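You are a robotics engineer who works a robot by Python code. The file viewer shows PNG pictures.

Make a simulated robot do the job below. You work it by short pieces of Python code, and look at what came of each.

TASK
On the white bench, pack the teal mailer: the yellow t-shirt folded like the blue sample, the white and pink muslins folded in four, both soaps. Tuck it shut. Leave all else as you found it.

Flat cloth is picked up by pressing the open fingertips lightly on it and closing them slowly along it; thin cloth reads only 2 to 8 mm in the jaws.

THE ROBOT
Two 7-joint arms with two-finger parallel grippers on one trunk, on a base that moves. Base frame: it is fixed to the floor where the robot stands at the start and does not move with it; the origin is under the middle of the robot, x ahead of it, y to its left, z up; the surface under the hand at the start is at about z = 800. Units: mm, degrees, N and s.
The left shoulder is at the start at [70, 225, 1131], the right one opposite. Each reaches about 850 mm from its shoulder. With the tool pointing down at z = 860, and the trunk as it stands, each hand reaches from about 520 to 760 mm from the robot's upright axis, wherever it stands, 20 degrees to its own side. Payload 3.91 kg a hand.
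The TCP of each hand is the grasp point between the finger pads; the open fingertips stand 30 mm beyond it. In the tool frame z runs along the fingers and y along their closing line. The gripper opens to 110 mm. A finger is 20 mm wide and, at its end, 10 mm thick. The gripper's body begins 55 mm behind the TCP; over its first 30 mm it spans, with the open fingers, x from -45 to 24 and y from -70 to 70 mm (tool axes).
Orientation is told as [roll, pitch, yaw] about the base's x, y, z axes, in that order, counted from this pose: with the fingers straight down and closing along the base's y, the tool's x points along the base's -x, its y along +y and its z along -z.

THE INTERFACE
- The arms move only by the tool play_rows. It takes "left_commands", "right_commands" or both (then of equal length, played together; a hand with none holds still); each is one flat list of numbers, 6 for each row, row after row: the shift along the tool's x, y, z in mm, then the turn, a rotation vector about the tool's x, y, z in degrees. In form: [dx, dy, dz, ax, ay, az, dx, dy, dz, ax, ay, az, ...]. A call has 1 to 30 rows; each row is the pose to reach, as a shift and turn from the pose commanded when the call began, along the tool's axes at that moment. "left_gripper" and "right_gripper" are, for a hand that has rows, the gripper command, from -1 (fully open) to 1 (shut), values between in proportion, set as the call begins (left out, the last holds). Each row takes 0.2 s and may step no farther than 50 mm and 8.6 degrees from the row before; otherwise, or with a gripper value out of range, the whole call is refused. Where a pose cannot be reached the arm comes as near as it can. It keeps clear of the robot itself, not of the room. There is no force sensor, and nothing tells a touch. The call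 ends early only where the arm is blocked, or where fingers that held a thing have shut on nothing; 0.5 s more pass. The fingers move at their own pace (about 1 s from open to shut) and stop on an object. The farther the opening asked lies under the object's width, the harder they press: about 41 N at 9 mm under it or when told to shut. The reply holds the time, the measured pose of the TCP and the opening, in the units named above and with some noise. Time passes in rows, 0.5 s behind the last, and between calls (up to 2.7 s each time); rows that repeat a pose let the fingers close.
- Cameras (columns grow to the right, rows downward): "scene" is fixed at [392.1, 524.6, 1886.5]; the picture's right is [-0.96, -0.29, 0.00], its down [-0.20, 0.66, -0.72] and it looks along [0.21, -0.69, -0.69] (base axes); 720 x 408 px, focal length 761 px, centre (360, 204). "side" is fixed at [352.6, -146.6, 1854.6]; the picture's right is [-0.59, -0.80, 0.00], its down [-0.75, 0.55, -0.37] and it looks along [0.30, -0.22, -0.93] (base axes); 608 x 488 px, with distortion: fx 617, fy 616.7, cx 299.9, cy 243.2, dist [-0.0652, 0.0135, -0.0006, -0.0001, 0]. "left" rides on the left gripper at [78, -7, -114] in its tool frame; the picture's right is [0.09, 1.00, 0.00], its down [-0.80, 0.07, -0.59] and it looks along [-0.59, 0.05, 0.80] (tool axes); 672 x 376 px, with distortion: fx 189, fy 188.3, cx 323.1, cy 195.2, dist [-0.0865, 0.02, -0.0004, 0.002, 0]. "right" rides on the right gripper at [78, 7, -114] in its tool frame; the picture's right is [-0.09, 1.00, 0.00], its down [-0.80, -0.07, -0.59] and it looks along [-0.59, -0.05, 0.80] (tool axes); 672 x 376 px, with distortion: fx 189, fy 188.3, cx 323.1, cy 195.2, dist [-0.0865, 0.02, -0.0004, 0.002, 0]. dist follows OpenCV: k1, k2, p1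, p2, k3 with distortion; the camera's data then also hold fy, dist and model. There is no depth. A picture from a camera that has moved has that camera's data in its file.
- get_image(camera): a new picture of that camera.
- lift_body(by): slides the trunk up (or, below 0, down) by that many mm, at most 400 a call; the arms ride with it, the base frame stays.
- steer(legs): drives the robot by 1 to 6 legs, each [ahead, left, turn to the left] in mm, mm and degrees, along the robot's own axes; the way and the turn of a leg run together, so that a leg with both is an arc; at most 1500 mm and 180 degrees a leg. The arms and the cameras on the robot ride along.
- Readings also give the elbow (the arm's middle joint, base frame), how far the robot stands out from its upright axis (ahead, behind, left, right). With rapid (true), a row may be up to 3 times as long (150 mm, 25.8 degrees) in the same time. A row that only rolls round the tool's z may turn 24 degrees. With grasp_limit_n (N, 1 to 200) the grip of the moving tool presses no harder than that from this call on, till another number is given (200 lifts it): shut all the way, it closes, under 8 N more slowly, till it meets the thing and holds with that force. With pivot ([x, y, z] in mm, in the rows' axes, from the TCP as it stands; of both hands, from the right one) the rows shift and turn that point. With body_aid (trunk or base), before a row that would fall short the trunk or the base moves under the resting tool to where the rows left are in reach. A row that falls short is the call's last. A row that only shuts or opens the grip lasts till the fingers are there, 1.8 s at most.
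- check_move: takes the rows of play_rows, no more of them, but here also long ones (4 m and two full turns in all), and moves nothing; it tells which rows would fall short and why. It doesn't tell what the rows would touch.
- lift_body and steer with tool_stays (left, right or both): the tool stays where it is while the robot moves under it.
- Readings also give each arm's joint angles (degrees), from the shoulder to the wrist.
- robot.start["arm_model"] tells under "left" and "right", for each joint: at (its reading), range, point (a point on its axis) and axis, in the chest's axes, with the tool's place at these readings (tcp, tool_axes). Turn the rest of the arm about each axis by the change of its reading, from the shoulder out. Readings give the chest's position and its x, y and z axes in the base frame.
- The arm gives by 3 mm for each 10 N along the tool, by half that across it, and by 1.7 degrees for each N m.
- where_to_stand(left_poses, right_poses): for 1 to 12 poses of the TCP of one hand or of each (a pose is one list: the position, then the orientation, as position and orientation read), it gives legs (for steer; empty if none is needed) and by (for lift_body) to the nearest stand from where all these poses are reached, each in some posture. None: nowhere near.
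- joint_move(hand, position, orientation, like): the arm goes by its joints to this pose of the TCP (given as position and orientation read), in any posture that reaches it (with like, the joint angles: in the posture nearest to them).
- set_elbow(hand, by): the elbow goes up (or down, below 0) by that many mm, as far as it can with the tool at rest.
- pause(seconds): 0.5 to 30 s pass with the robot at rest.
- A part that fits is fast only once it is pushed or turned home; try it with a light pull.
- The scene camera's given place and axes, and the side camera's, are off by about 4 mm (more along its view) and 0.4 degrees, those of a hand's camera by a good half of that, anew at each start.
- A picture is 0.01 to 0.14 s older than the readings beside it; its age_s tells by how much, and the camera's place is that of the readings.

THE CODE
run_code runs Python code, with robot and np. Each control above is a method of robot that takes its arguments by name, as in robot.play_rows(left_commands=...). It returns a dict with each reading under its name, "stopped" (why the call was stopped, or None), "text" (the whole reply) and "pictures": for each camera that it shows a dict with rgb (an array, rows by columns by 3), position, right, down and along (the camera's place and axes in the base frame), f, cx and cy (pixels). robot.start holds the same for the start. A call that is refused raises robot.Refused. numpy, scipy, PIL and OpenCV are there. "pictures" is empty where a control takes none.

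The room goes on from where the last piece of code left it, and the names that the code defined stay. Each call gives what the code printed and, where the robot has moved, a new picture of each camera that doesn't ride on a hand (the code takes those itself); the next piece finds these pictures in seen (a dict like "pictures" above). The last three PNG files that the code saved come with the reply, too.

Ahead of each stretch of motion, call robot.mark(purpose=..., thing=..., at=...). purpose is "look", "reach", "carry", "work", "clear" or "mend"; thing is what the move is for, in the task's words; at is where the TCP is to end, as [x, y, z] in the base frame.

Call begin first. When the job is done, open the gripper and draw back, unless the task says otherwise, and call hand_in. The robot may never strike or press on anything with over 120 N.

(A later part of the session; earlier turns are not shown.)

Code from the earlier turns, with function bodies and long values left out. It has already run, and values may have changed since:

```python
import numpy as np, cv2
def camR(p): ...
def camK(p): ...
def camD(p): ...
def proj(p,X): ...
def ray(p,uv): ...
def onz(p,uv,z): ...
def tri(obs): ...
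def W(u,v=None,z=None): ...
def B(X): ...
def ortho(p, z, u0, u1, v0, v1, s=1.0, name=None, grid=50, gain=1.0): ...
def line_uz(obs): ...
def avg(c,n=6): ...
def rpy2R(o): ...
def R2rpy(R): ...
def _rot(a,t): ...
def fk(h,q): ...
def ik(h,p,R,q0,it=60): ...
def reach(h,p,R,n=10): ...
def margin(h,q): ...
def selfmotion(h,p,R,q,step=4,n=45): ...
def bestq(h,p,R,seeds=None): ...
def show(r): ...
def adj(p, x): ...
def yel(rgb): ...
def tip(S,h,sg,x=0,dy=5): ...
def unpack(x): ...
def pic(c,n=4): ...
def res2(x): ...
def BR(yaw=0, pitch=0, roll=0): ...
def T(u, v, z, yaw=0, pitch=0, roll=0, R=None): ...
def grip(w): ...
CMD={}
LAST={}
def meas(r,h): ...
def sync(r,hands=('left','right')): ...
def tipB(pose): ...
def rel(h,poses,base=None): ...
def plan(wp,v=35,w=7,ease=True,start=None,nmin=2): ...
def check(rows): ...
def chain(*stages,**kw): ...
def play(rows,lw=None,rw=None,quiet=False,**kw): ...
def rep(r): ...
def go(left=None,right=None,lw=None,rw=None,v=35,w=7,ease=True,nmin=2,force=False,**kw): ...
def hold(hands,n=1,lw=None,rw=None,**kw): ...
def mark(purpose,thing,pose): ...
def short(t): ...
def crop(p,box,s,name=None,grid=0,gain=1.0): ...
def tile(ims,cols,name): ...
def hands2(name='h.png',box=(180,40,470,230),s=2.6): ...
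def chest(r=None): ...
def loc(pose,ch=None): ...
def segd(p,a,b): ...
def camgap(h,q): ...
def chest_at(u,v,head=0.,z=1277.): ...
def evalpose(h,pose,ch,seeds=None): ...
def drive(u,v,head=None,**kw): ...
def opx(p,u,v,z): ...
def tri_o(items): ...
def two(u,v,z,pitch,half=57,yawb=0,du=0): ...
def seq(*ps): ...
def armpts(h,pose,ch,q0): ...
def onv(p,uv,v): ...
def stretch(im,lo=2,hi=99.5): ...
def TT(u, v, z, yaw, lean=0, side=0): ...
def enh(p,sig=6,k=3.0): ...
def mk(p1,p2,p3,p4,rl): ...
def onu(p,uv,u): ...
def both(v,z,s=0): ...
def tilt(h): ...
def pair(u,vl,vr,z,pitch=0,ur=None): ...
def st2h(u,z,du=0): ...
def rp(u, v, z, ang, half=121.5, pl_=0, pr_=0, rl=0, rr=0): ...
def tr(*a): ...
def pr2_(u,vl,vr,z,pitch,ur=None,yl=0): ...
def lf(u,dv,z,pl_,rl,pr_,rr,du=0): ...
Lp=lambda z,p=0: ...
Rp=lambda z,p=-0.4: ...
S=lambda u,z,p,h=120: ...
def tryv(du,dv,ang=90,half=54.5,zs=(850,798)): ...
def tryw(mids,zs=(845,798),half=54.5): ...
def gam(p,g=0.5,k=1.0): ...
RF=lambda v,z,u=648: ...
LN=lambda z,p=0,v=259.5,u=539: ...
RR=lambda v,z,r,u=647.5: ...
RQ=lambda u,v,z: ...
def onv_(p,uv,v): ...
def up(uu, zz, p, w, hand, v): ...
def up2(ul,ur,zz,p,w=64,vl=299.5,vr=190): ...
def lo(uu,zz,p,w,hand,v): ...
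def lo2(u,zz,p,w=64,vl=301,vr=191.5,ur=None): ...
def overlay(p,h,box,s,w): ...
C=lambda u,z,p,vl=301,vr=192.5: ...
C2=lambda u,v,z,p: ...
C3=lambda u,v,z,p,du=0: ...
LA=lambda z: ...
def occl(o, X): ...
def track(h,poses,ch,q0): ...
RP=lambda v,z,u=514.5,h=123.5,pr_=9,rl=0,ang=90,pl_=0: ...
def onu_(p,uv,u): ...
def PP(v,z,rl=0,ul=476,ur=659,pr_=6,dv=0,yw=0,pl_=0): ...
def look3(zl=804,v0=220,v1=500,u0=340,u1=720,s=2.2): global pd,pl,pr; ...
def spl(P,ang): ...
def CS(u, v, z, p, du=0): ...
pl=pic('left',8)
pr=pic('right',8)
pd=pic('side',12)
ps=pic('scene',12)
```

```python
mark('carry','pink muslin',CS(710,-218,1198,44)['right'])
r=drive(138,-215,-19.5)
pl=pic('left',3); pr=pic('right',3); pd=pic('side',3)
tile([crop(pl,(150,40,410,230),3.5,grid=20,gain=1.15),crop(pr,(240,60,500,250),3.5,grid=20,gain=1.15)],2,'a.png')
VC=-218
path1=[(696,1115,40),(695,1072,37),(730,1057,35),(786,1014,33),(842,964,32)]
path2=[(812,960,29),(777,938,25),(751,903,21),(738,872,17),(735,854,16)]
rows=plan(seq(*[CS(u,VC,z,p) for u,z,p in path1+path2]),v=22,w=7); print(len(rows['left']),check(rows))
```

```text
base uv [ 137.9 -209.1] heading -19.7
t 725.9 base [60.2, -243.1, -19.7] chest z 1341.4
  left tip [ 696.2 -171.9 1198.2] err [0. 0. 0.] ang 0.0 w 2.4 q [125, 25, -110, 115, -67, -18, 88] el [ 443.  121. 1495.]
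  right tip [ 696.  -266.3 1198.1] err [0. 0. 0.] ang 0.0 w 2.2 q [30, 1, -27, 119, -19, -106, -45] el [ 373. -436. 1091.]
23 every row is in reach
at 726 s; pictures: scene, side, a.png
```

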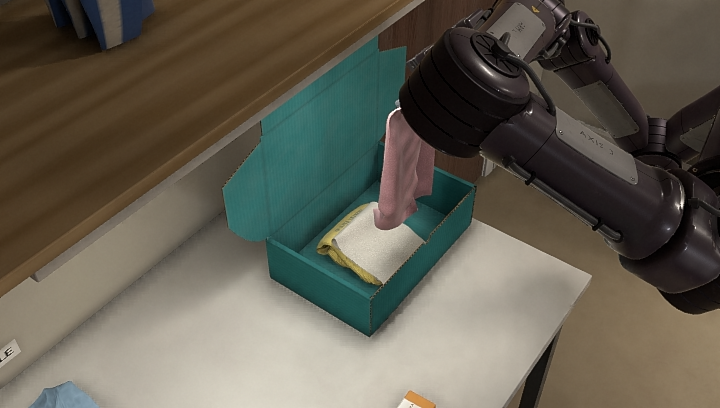

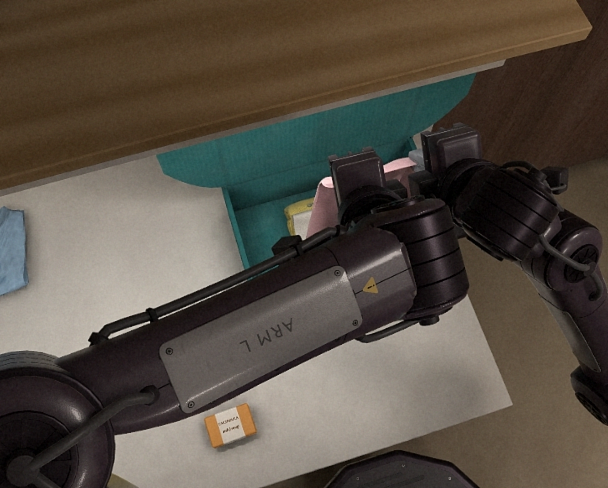

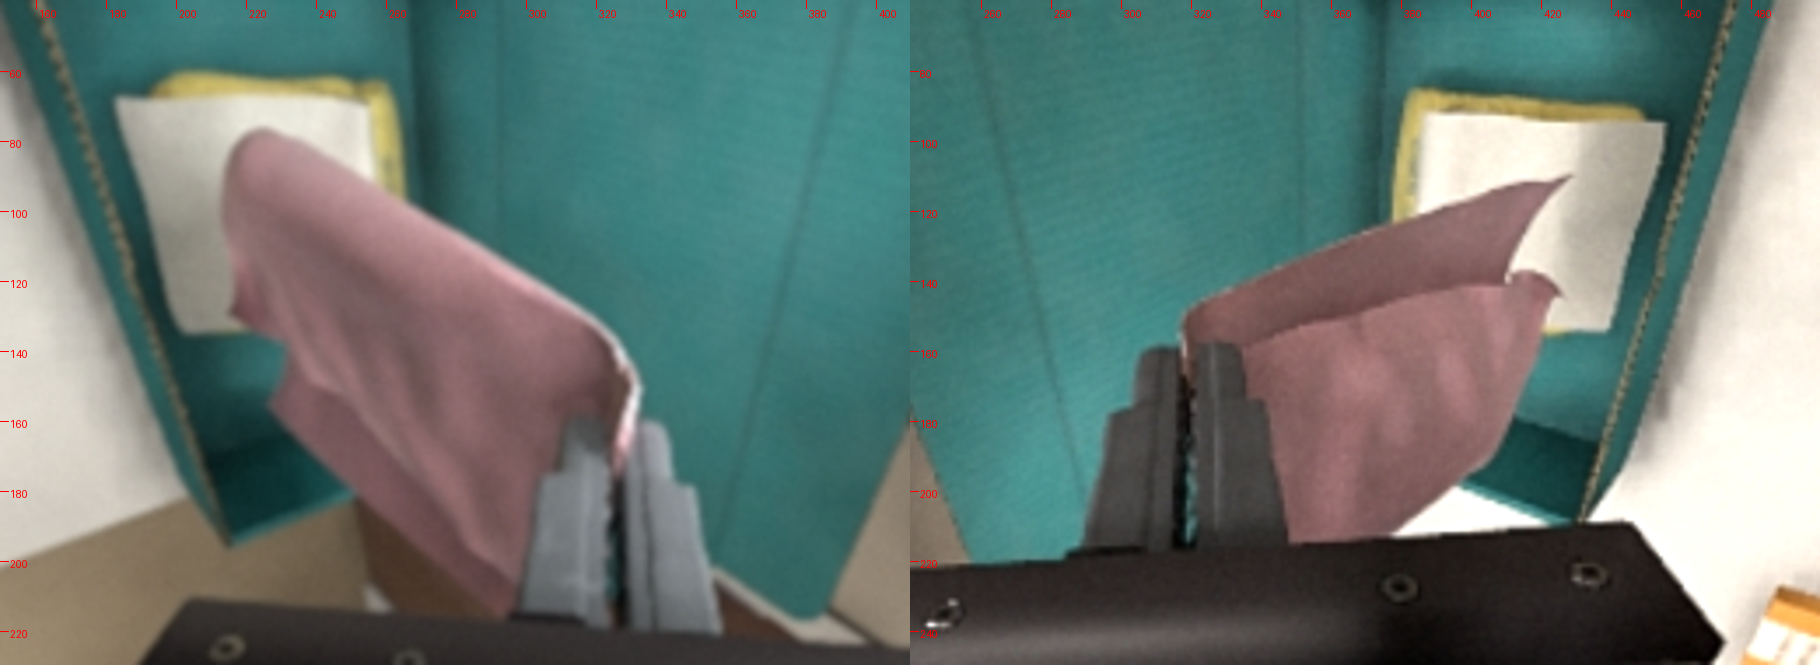

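```python
ps=pic('scene',6); crop(ps,(350,90,460,245),6,'a.png',grid=10,gain=1.4)
q=np.array(LAST['r']['right_joint angles']); ch=chest_at(137.9,-209.1,-19.7,1341)
for P in rows['right'][::3]+rows['right'][-1:]:
    p,R=loc(P,ch); q,e=ik('right',p,R,q); print(tipB(P).round(),round(e,1),q.round(),fk('right',q)[2][3].round())
```

```text
[ 696. -266. 1191.] 0.2 [  29.    2.  -26.  118.  -19. -105.  -46.] [ 228. -225. -253.]
[ 696. -265. 1126.] 0.0 [ 23.   6. -28. 116. -19. -98. -43.] [ 203. -246. -266.]
[ 701. -265. 1066.] 0.0 [ 21.   7. -29. 110. -19. -93. -42.] [ 189. -253. -272.]
[ 762. -265. 1035.] 0.1 [ 27.   4. -27.  94. -19. -86. -44.] [ 221. -237. -257.]
[ 818. -265.  988.] 0.0 [ 35.   3. -29.  75. -17. -75. -45.] [ 254. -231. -234.]
[ 818. -265.  961.] 0.0 [ 36.   2. -28.  70. -18. -74. -45.] [ 256. -224. -233.]
[ 762. -265.  921.] 0.0 [ 28.   2. -26.  76. -20. -79. -45.] [ 223. -223. -256.]
[ 736. -265.  861.] 0.1 [ 26.   0. -25.  69. -20. -77. -45.] [ 215. -216. -261.]
[ 735. -265.  854.] 0.1 [ 26.   0. -26.  68. -20. -76. -45.] [ 215. -216. -261.]
at 726 s; pictures: a.png
```

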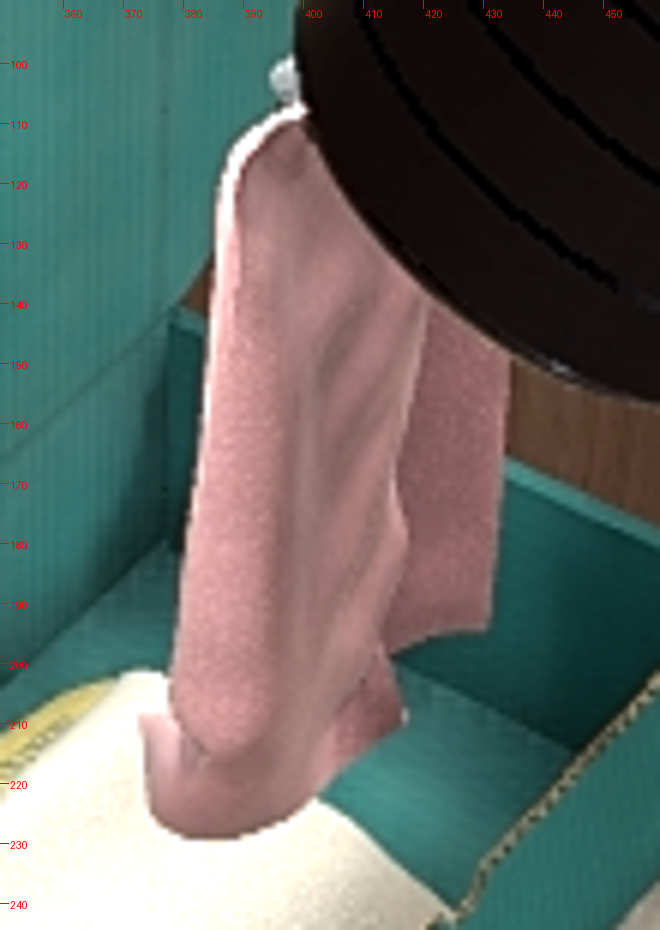

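```python
wp=seq(*[CS(u,VC,z,p) for u,z,p in path1])
mark('work','pink muslin',wp['right'][-1])
go(**wp,v=[28,18,16,20,20])
pl=pic('left',6); pr=pic('right',6); pd=pic('side',6); ps=pic('scene',6)
tile([crop(pl,(130,40,390,230),3.5,grid=20,gain=1.1),crop(pr,(250,50,510,240),3.5,grid=20,gain=1.1),crop(ps,(300,140,460,300),4,grid=20,gain=1.3),crop(pd,(260,150,420,310),4,grid=20,gain=1.3)],2,'a.png')
```

```text
t 730.3 base [60.3, -243.2, -19.7] chest z 1341.1
  left tip [ 841.5 -170.6  964.3] err [-0.5  0.4  0.3] ang 0.2 w 2.4 q [92, 9, -122, 63, -42, -10, 58] el [ 508.   41. 1343.]
  right tip [ 841.5 -264.4  963.9] err [-0.5  0.6 -0.1] ang 0.4 w 2.2 q [39, 2, -31, 67, -16, -70, -44] el [ 408. -440. 1118.]
at 730 s; pictures: scene, side, a.png
```

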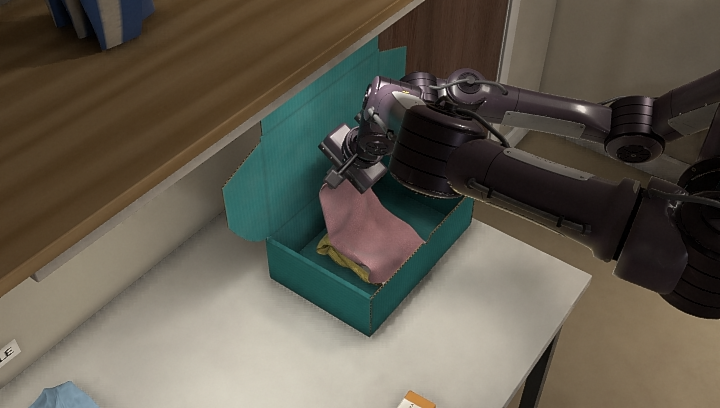

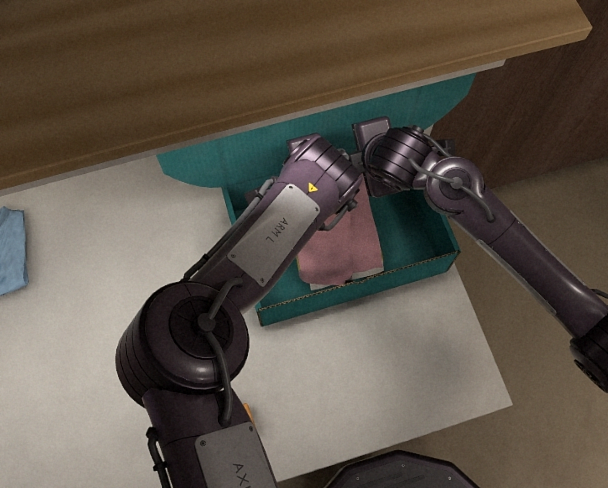

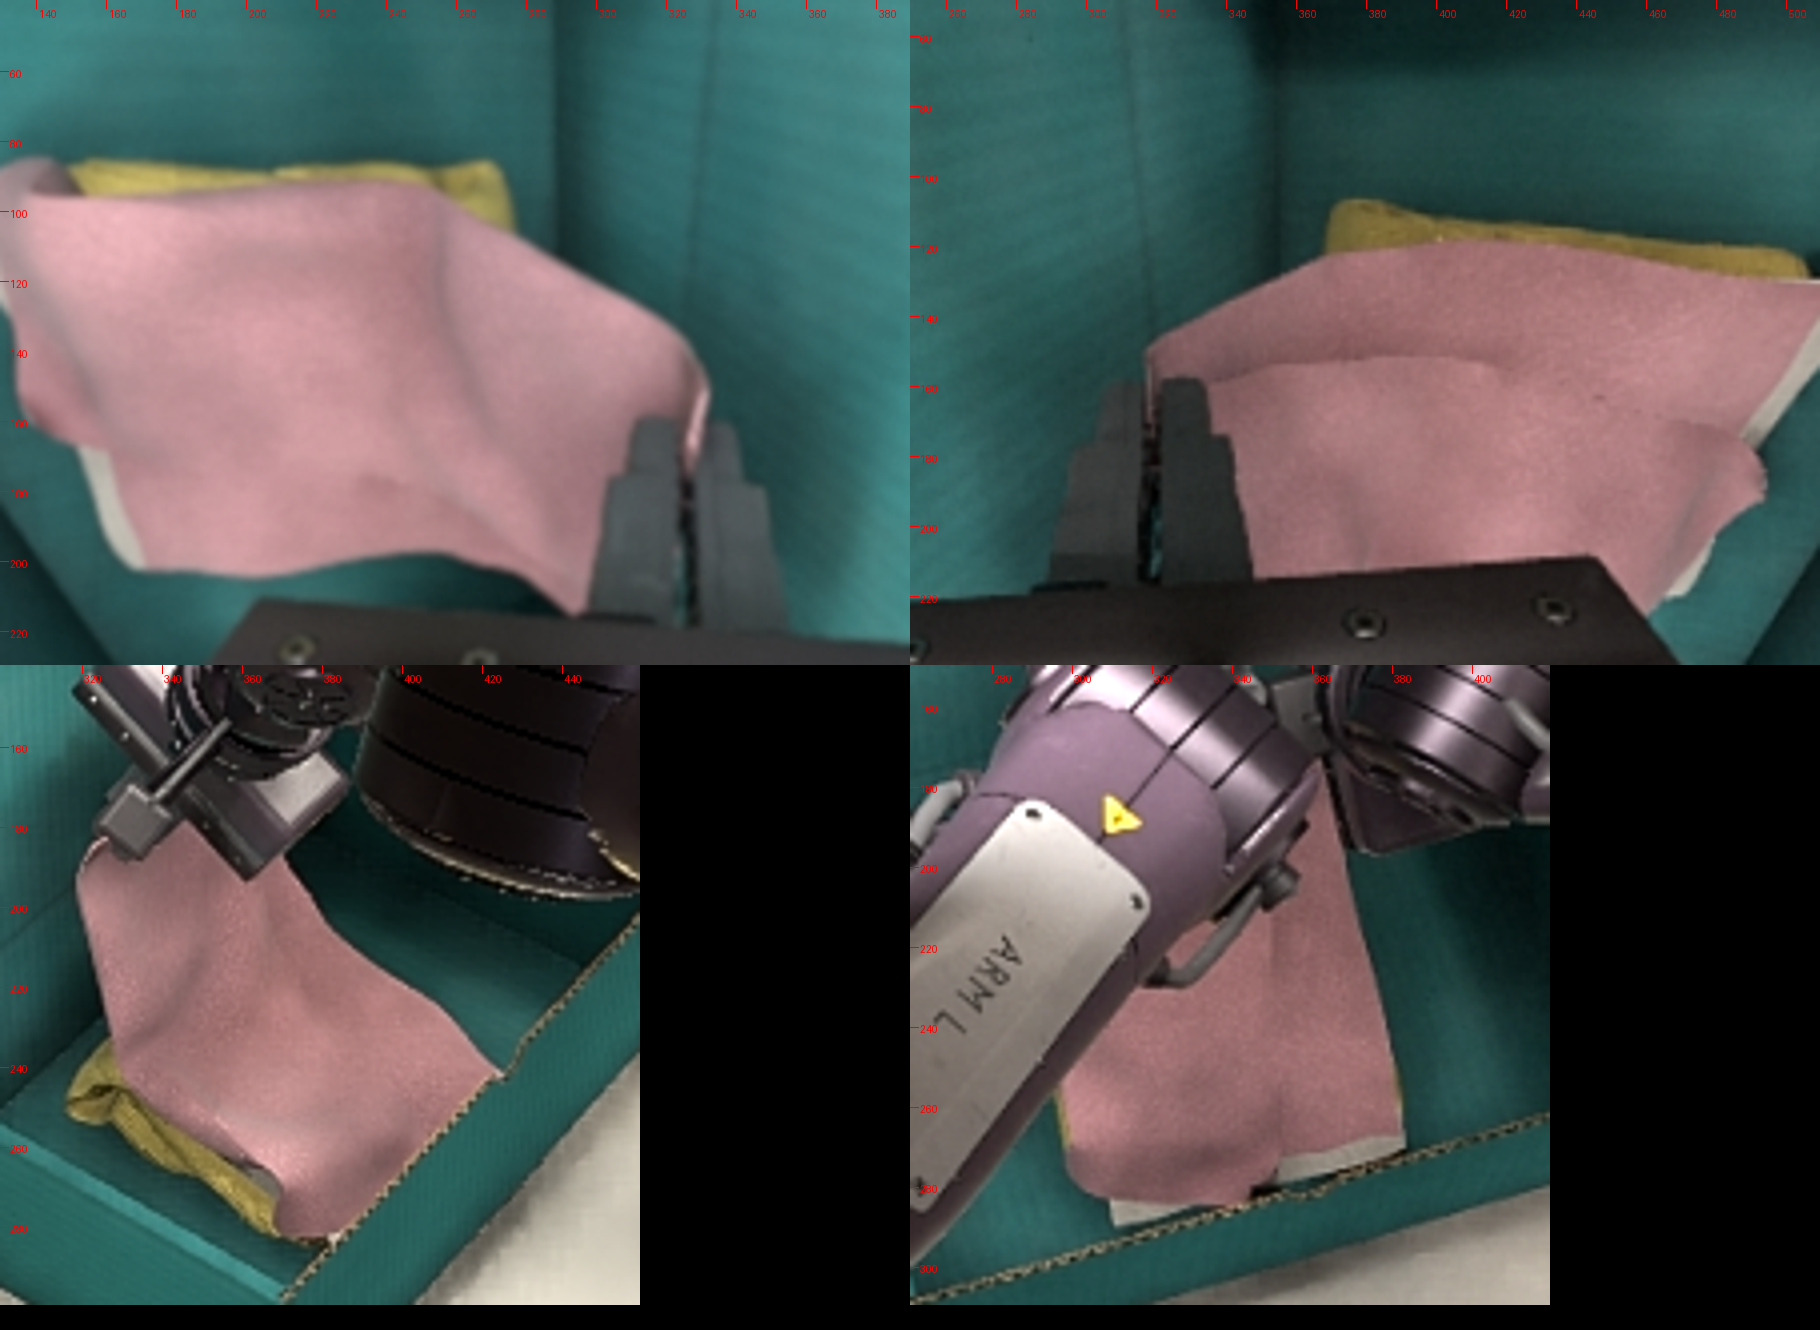

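```python
wp=seq(*[CS(u,VC,z,p) for u,z,p in [(792,1018,33),(735,1066,36),(702,1120,40),(690,1192,44)]])
mark('mend','pink muslin',wp['right'][-1])
go(**wp,v=26)
r=drive(18,235,-19.5)
VC2=235
pathA=[(470,1150,40),(388,1075,34),(380,1022,30)]
pathB=[(420,1000,27),(490,940,21),(570,862,14),(634,812,9)]
rows=plan(seq(*[CS(u,VC2,z,p) for u,z,p in pathA+pathB]),v=24,w=7); print(len(rows['left']),check(rows))
```

```text
t 733.7 base [60.3, -243.2, -19.7] chest z 1341.8
  left tip [ 690.  -169.7 1192.1] err [0.  1.3 0.1] ang 0.3 w 2.4 q [121, 26, -107, 116, -70, -21, 87] el [ 451.  126. 1480.]
  right tip [ 690.3 -264.5 1192.6] err [0.3 0.5 0.6] ang 0.4 w 2.2 q [29, 1, -27, 120, -21, -106, -44] el [ 366. -435. 1087.]
base uv [ 19.8 226.6] heading -19.6
t 737.2 base [94.3, 207.0, -19.6] chest z 1341.8
  left tip [ 570.1  271.3 1192.2] err [0. 0. 0.] ang 0.0 w 2.4 q [121, 26, -107, 116, -70, -21, 87] el [ 330.  566. 1480.]
  right tip [ 570.8  177.5 1192.2] err [0. 0. 0.] ang 0.0 w 2.2 q [28, 1, -27, 120, -21, -106, -44] el [ 247.    4. 1087.]
27 right hand would fall short: row 7, 8, 9, 10, 11, 12, 13 (row 7: the arm would meet the robot's body; short by 17.0 mm and 1.0 degrees; another posture of the arm reaches the last pose; with body_aid the robot looks for a place from which the rows are in reach)
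at 737 s; pictures: scene, side
```

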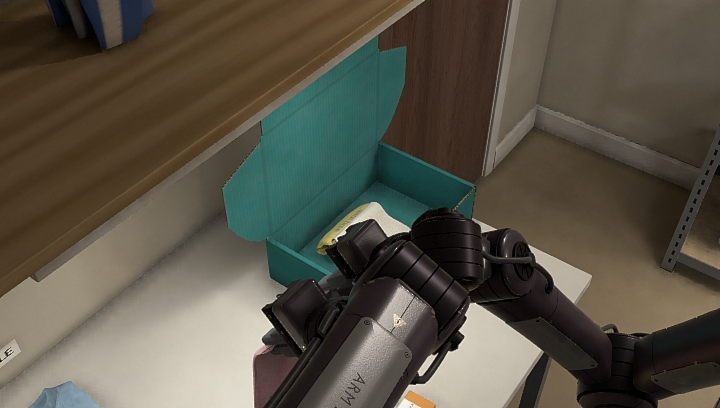

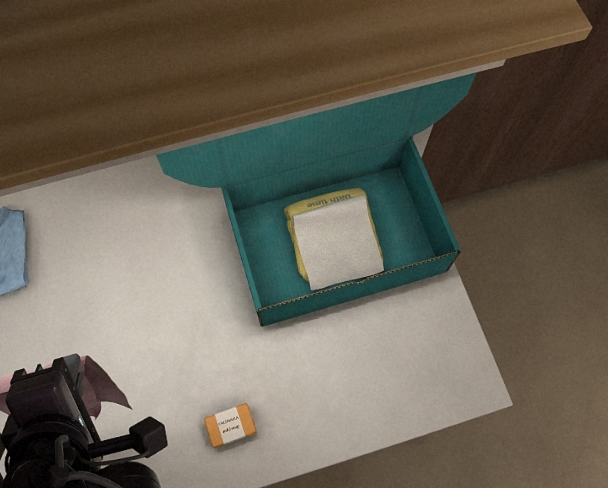

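```python
VC2=228
for pa in ((30,20,16),(26,12,8),(22,4,0)):
    pathA=[(470,1130,pa[0]),(390,1068,pa[1]),(379,1018,pa[2])]
    pathB=[(420,996,pa[2]),(490,938,min(pa[2]+3,13)),(570,862,11),(634,812,9)]
    rows=plan(seq(*[CS(u,VC2,z,p) for u,z,p in pathA+pathB]),v=24,w=7); print(pa,len(rows['left']),check(rows))
```

```text
(30, 20, 16) 27 right hand would fall short: row 5, 6, 7, 8, 9, 10, 11 (row 5: joint 6 at its end (1 is at the shoulder); short by 6.0 mm and 1.0 degrees; another posture of the arm reaches the last pose; with body_aid the robot looks for a place from which the rows are in reach)
(26, 12, 8) 26 right hand would fall short: row 4, 5, 6, 7, 8, 9, 10, 11, 12, 13 (row 4: joint 6 at its end (1 is at the shoulder); short by 10.0 mm and 2.0 degrees; another posture of the arm reaches the last pose; with body_aid the robot looks for a place from which the rows are in reach)
(22, 4, 0) 26 right hand would fall short: row 4, 5, 6, 7, 8, 9, 10, 11, 12, 13, 14, 15 (row 4: joint 6 at its end (1 is at the shoulder); short by 23.0 mm and 5.0 degrees; another posture of the arm reaches the last pose; with body_aid the robot looks for a place from which the rows are in reach)
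at 738 s; pictures: scene, side
```

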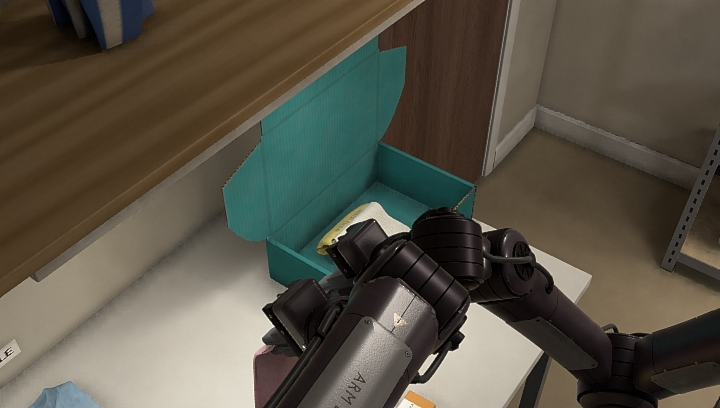

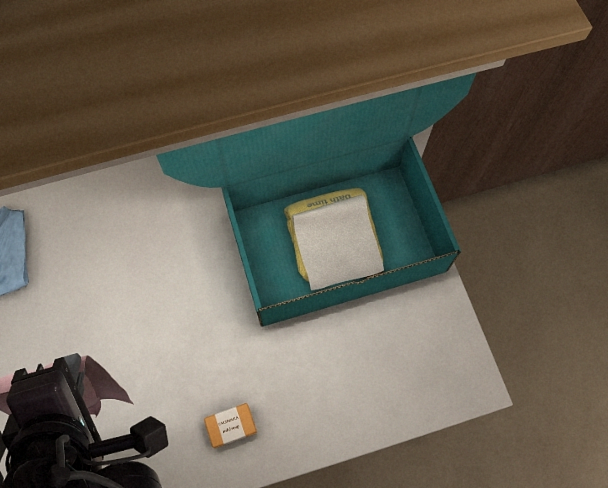

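```python
mark('mend','pink muslin',CMD['right'])
r=robot.set_elbow(hand='right',by=380); LAST['r']=r; rep(r); print(r['stopped'])
for pa in ((34,26,22),(30,20,16)):
    pathA=[(470,1130,pa[0]),(390,1068,pa[1]),(379,1018,pa[2])]
    pathB=[(420,996,pa[2]-2),(490,938,15),(570,862,11),(634,812,9)]
    rows=plan(seq(*[CS(u,VC2,z,p) for u,z,p in pathA+pathB]),v=24,w=7); print(pa,len(rows['left']),check(rows))
pl=pic('left',3); pr=pic('right',3)
tile([crop(pl,(180,60,410,230),4,grid=20,gain=1.15),crop(pr,(240,60,470,230),4,grid=20,gain=1.15)],2,'a.png')
```

```text
t 740.3 base [94.3, 207.0, -19.6] chest z 1341.9
  left tip [ 570.1  270.5 1192. ] err [ 0.  -0.8 -0.1] ang 0.1 w 2.4 q [121, 26, -107, 116, -70, -21, 88] el [ 330.  566. 1480.]
  right tip [ 571.1  176.8 1191.9] err [ 0.3 -0.7 -0.3] ang 0.1 w 2.2 q [63, 23, -74, 115, 75, -115, -90] el [ 343.  -99. 1218.]
None
(34, 26, 22) 27 every row is in reach
(30, 20, 16) 27 right hand would fall short: row 5, 6, 7, 8, 9, 10, 11 (row 5: joint 6 at its end (1 is at the shoulder); short by 6.0 mm and 1.0 degrees; another posture of the arm reaches the last pose; with body_aid the robot looks for a place from which the rows are in reach)
at 740 s; pictures: scene, side, a.png
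```

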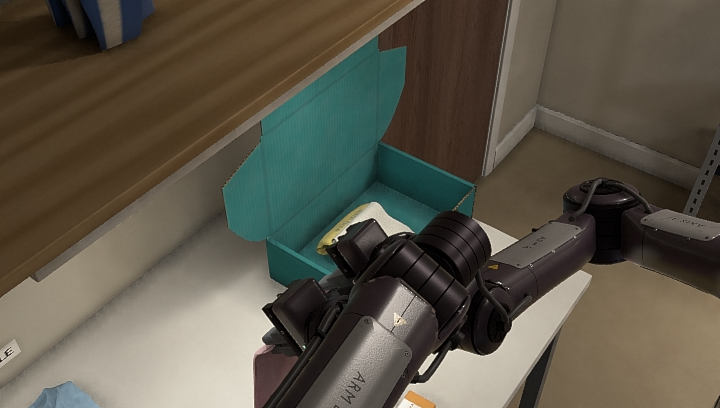

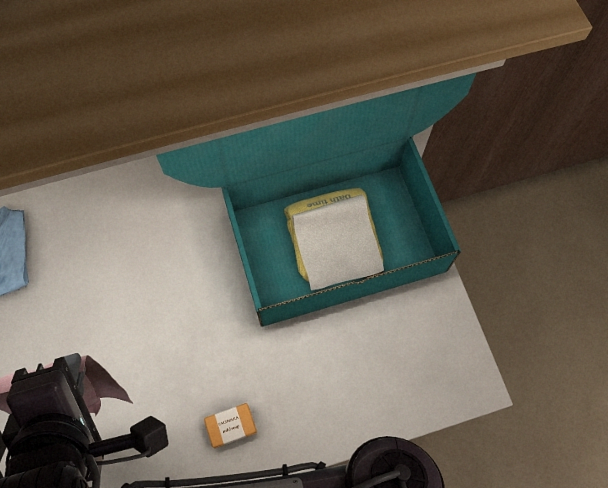

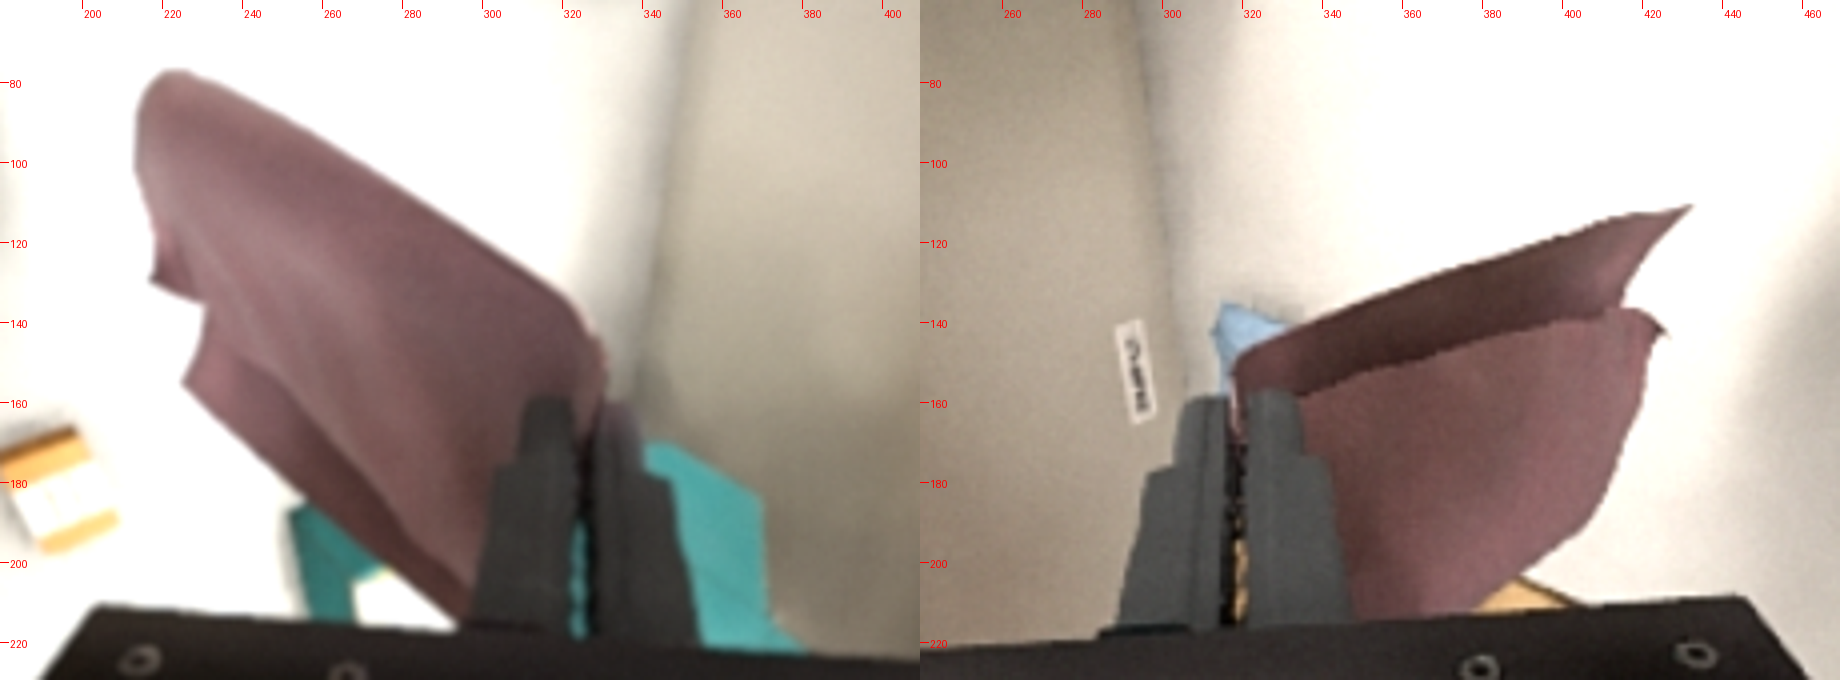

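```python
pathA=[(470,1130,35),(380,1070,27),(367,1018,24)]
pathB=[(415,996,21),(490,938,16),(570,862,12),(626,818,10)]
rows=plan(seq(*[CS(u,VC2,z,p) for u,z,p in pathA+pathB]),v=[28,26,18,18,24,24,20],w=7); t=check(rows); print(len(rows['left']),t)
if 'every row' in t:
    mark('mend','pink muslin',rows['right'][-1]); play(rows)
    pl=pic('left',8); pr=pic('right',8); pd=pic('side',6)
    tile([crop(pl,(20,60,400,230),2.5,grid=20,gain=1.05),crop(pr,(250,60,630,230),2.5,grid=20,gain=1.05)],2,'a.png')
    tile([ortho(enh(q,6,1.5),803,330,700,120,360,2.4,grid=50) for q in (pl,pr,pd)],3,'b.png')
```

```text
28 right hand would fall short: row 8, 9, 10, 11, 12 (row 8: the arm would meet the robot's body; short by 14.0 mm and 1.0 degrees; another posture of the arm reaches the last pose; with body_aid the robot looks for a place from which the rows are in reach)
at 740 s; pictures: scene, side
```

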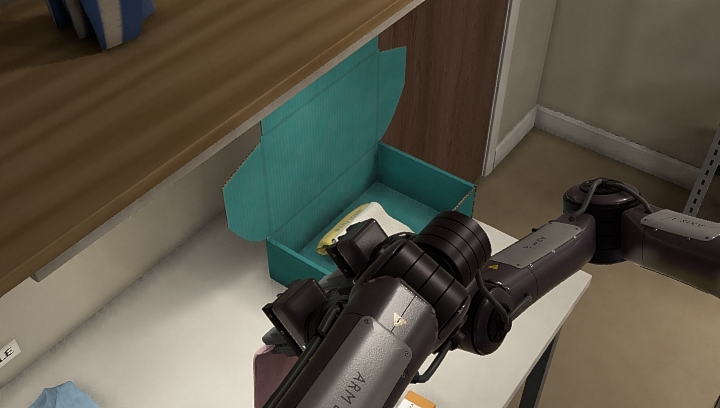

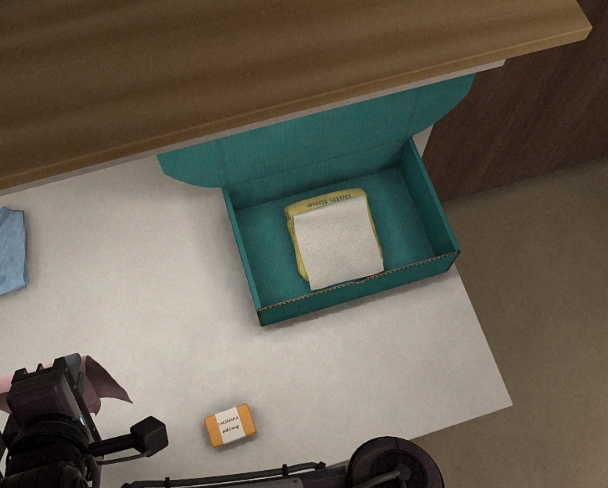

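```python
pathA=[(470,1130,34),(386,1072,25),(378,1018,22)]
rows=plan(seq(*[CS(u,VC2,z,p) for u,z,p in pathA]),v=[28,22,12],w=7); t=check(rows); print(len(rows['left']),t)
if 'every row' in t:
    mark('mend','pink muslin',rows['right'][-1]); play(rows)
    pl=pic('left',2); pr=pic('right',2)
    tile([crop(pl,(200,40,400,230),4,grid=20,gain=1.05),crop(pr,(250,60,450,230),4,grid=20,gain=1.05)],2,'a.png')
```

```text
15 right hand would fall short: row 8, 9 (row 8: joint 6 at its end (1 is at the shoulder); short by 21.0 mm and 2.0 degrees; another posture of the arm reaches the last pose; with body_aid the robot looks for a place from which the rows are in reach)
at 740 s; pictures: scene, side
```

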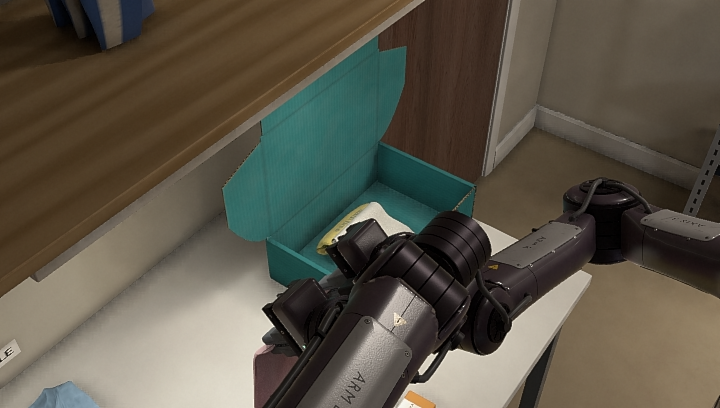

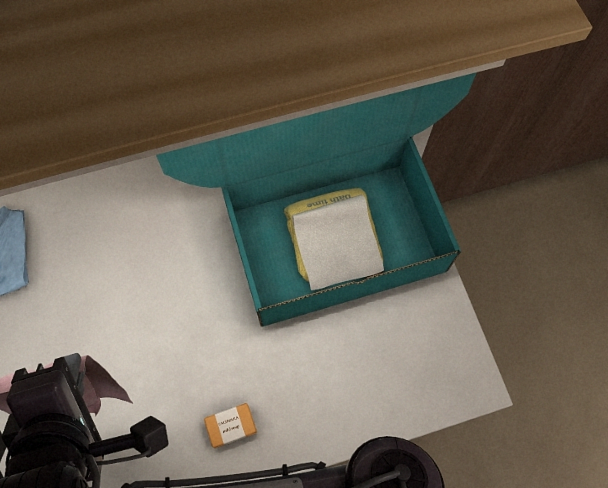

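```python
mark('mend','pink muslin',CS(368,VC2,1018,24)['right'])
r=drive(-42,228,-19.5)
pathA=[(440,1135,36),(374,1070,28),(367,1018,24)]
pathB=[(415,996,21),(490,938,16),(566,866,12)]
rows=plan(seq(*[CS(u,VC2,z,p) for u,z,p in pathA+pathB]),v=[28,26,16,18,24,24],w=7); t=check(rows); print(len(rows['left']),t)
if 'every row' in t:
    play(rows)
    pl=pic('left',6); pr=pic('right',6); pd=pic('side',6)
    tile([crop(pl,(20,60,400,230),2.5,grid=20,gain=1.05),crop(pr,(250,60,630,230),2.5,grid=20,gain=1.05)],2,'a.png')
```

```text
base uv [-45.2 229.2] heading -19.1
t 741.9 base [33.9, 231.1, -19.1] chest z 1342.0
  left tip [ 504.5  271.6 1193.8] err [0. 0. 0.] ang 0.0 w 2.4 q [121, 26, -107, 116, -70, -21, 87] el [ 267.  567. 1480.]
  right tip [ 505.3  178.1 1193.5] err [0. 0. 0.] ang 0.0 w 2.2 q [63, 23, -73, 114, 75, -115, -90] el [ 280.  -98. 1218.]
23 every row is in reach
t 748.5 base [34.3, 231.0, -19.1] chest z 1342.9
  left tip [568.4 275.3 865.2] err [ 2.4  0.3 -0.8] ang 0.1 w 2.4 q [85, 5, -125, 58, -46, 5, 60] el [ 324.  464. 1304.]
  right tip [567.5 181.2 864.7] err [ 1.5  0.2 -1.3] ang 0.1 w 2.2 q [29, -6, -22, 63, -5, -81, -62] el [ 185.   41. 1091.]
at 749 s; pictures: scene, side, a.png
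```

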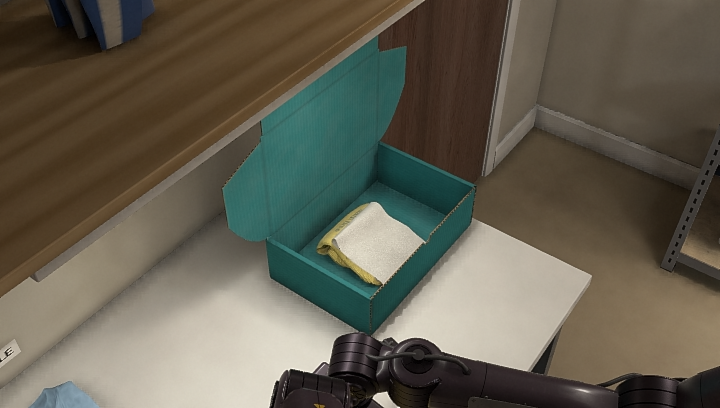

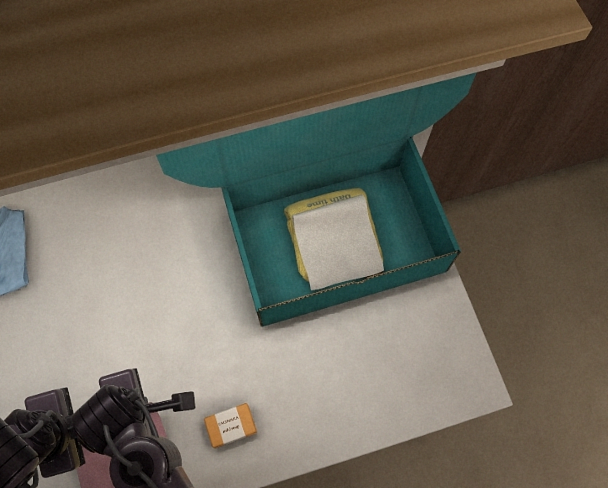

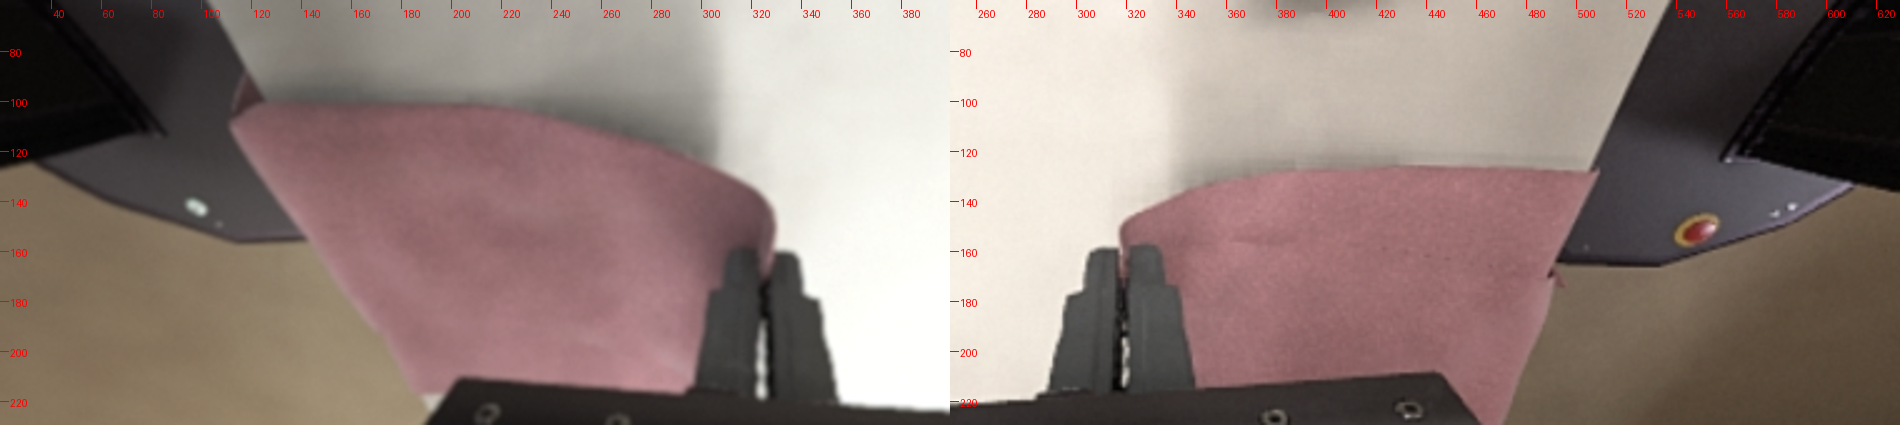

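```python
mark('mend','pink muslin',CS(622,VC2,816,12)['right'])
go(**seq(CS(584,VC2,816,12)),v=18)
r=drive(-45.2+38,229.2)
pl=pic('left',8); pr=pic('right',8); pd=pic('side',6)
tile([crop(pl,(20,60,400,230),2.5,grid=20,gain=1.05),crop(pr,(250,60,630,230),2.5,grid=20,gain=1.05)],2,'a.png')
tile([ortho(enh(q,6,1.5),803,330,700,120,360,2.4,grid=50) for q in (pl,pr,pd)],3,'b.png')
```

```text
t 750.8 base [34.3, 231.0, -19.1] chest z 1342.8
  left tip [586.  274.9 814.2] err [ 2.  -0.1 -1.8] ang 0.1 w 2.4 q [76, -2, -128, 39, -43, 10, 54] el [ 313.  426. 1257.]
  right tip [586.6 181.2 814.4] err [ 2.6  0.2 -1.6] ang 0.1 w 2.2 q [34, -8, -22, 46, -5, -70, -62] el [ 209.   50. 1109.]
base uv [ -7. 226.] heading -19.5
t 752.4 base [68.9, 215.4, -19.5] chest z 1342.8
  left tip [624.2 276.2 814. ] err [0. 0. 0.] ang 0.0 w 2.4 q [76, -2, -128, 39, -43, 10, 54] el [ 350.  426. 1257.]
  right tip [624.8 182.7 814.1] err [0. 0. 0.] ang 0.0 w 2.2 q [34, -8, -22, 46, -5, -70, -62] el [ 247.   50. 1109.]
at 752 s; pictures: scene, side, a.png, b.png
```

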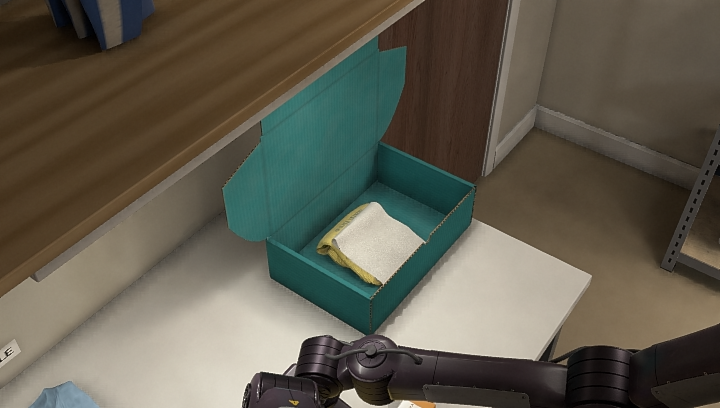

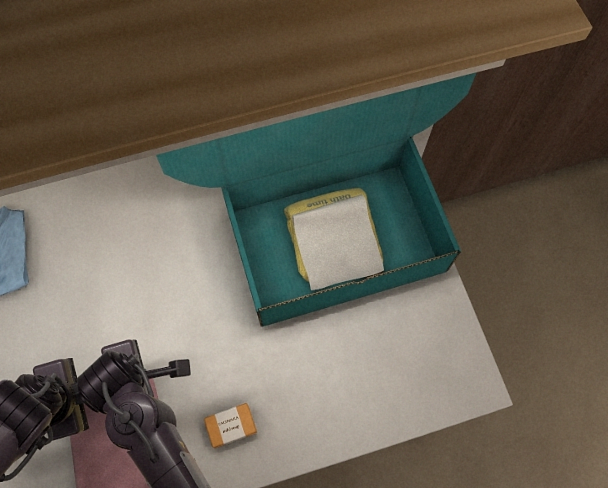

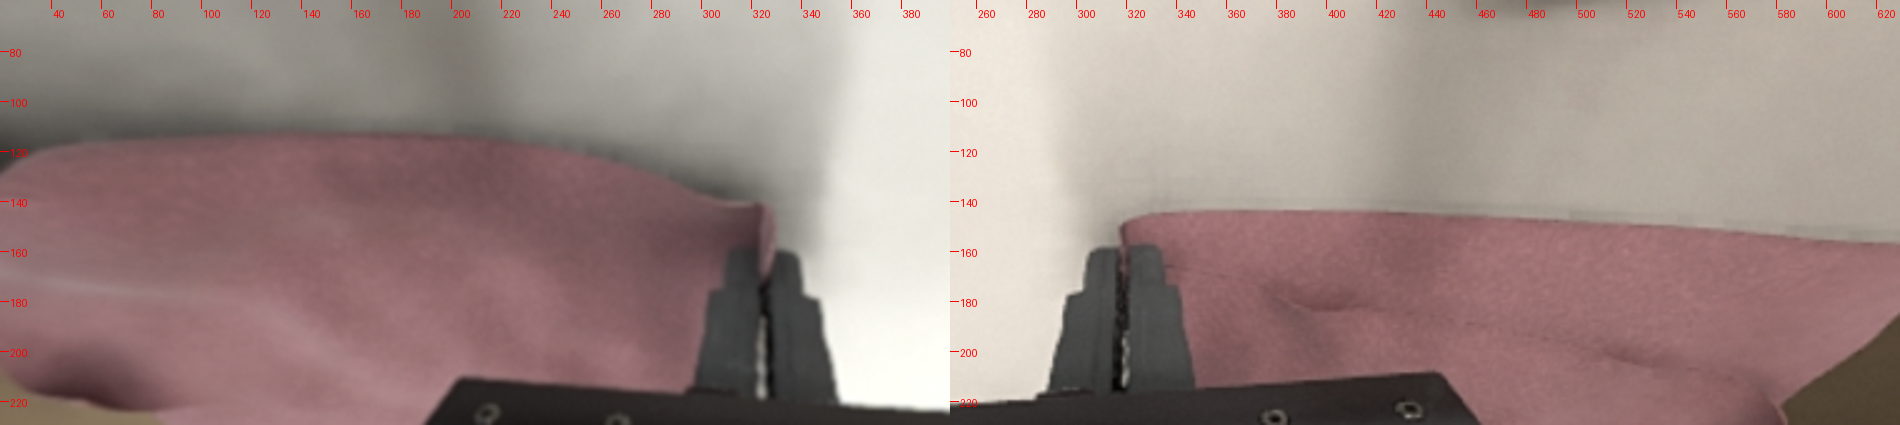

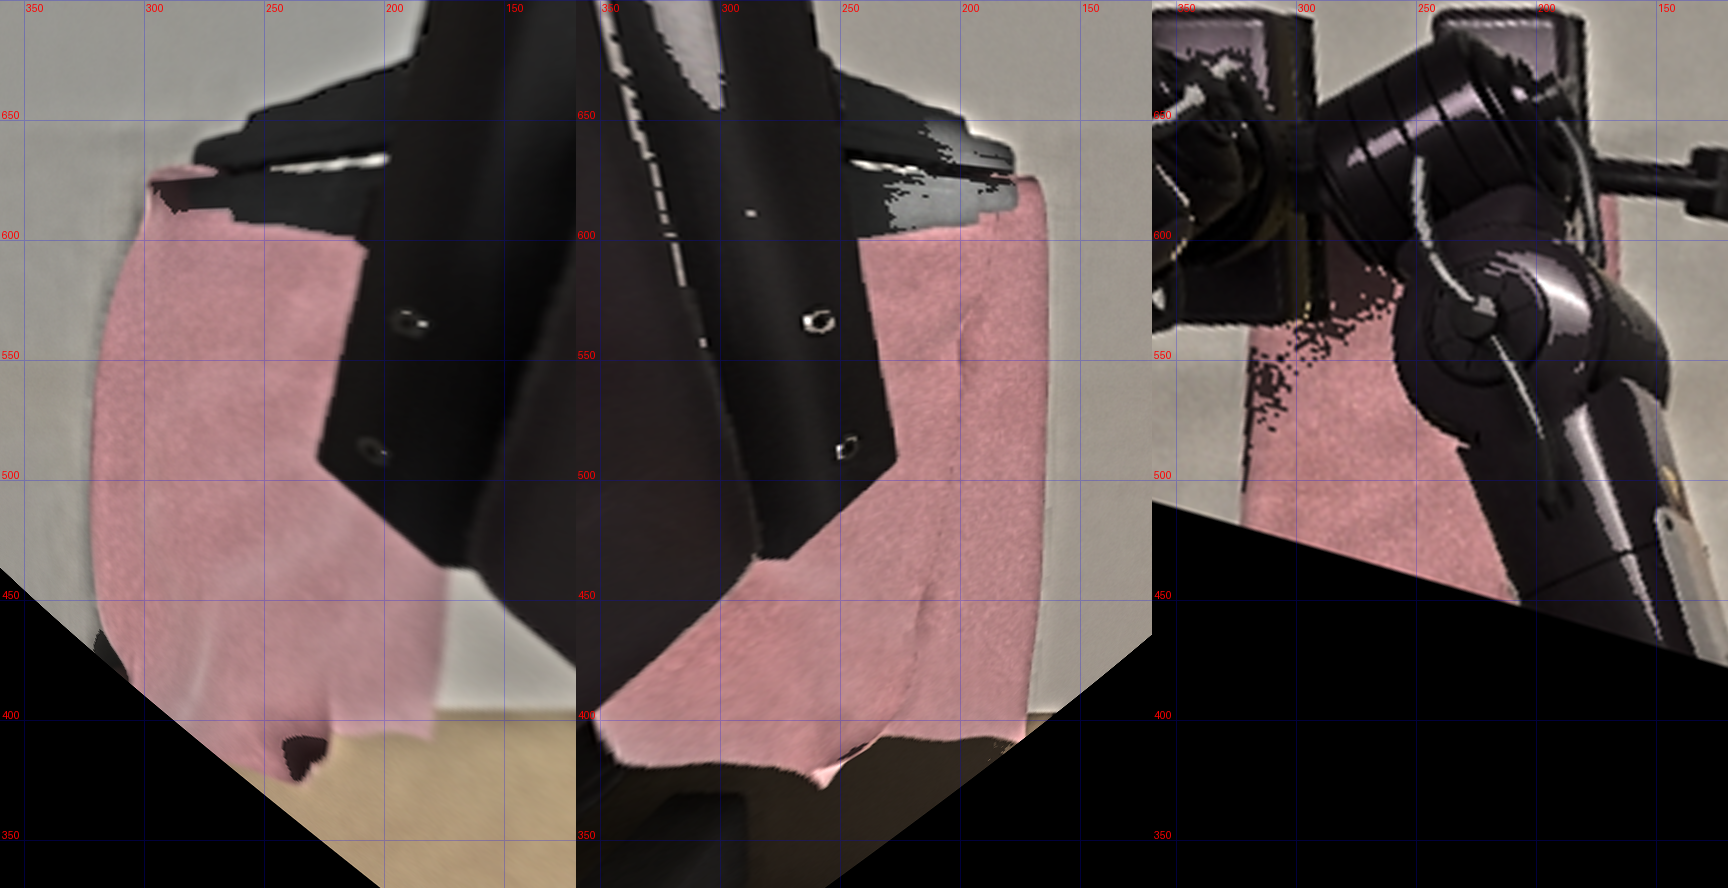

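```python
mark('clear','pink muslin',CS(600,VC2,880,12)['right'])
hold(['left','right'],2,lw=44,rw=44,quiet=True)
go(**seq(CS(626,229.5,846,12),CS(596,229.5,885,14)),v=22)
r=robot.set_elbow(hand='right',by=230); LAST['r']=r; rep(r); print(r['stopped'])
pl=pic('left',8); pr=pic('right',8); pd=pic('side',6)
tile([ortho(enh(q,6,1.5),803,330,700,120,360,2.4,grid=50) for q in (pl,pr,pd)],3,'b.png')
```

```text
t 756.0 base [68.8, 215.4, -19.5] chest z 1343.0
  left tip [594.7 276.  886.3] err [-1.3 -0.5  1.3] ang 0.1 w 43.9 q [86, 10, -119, 66, -50, -3, 59] el [ 359.  491. 1310.]
  right tip [595.6 183.  886.2] err [-0.4  0.5  1.2] ang 0.2 w 43.7 q [26, -4, -23, 71, -6, -83, -60] el [ 210.   34. 1082.]
t 758.8 base [68.8, 215.4, -19.5] chest z 1342.6
  left tip [595.4 276.1 886.1] err [-0.6 -0.4  1.1] ang 0.1 w 43.9 q [86, 10, -119, 66, -50, -3, 59] el [ 359.  491. 1310.]
  right tip [595.5 183.2 886.7] err [-0.5  0.7  1.7] ang 0.2 w 43.7 q [68, 12, -86, 59, -67, -27, 40] el [ 341.  -38. 1235.]
None
at 759 s; pictures: scene, side, b.png
```

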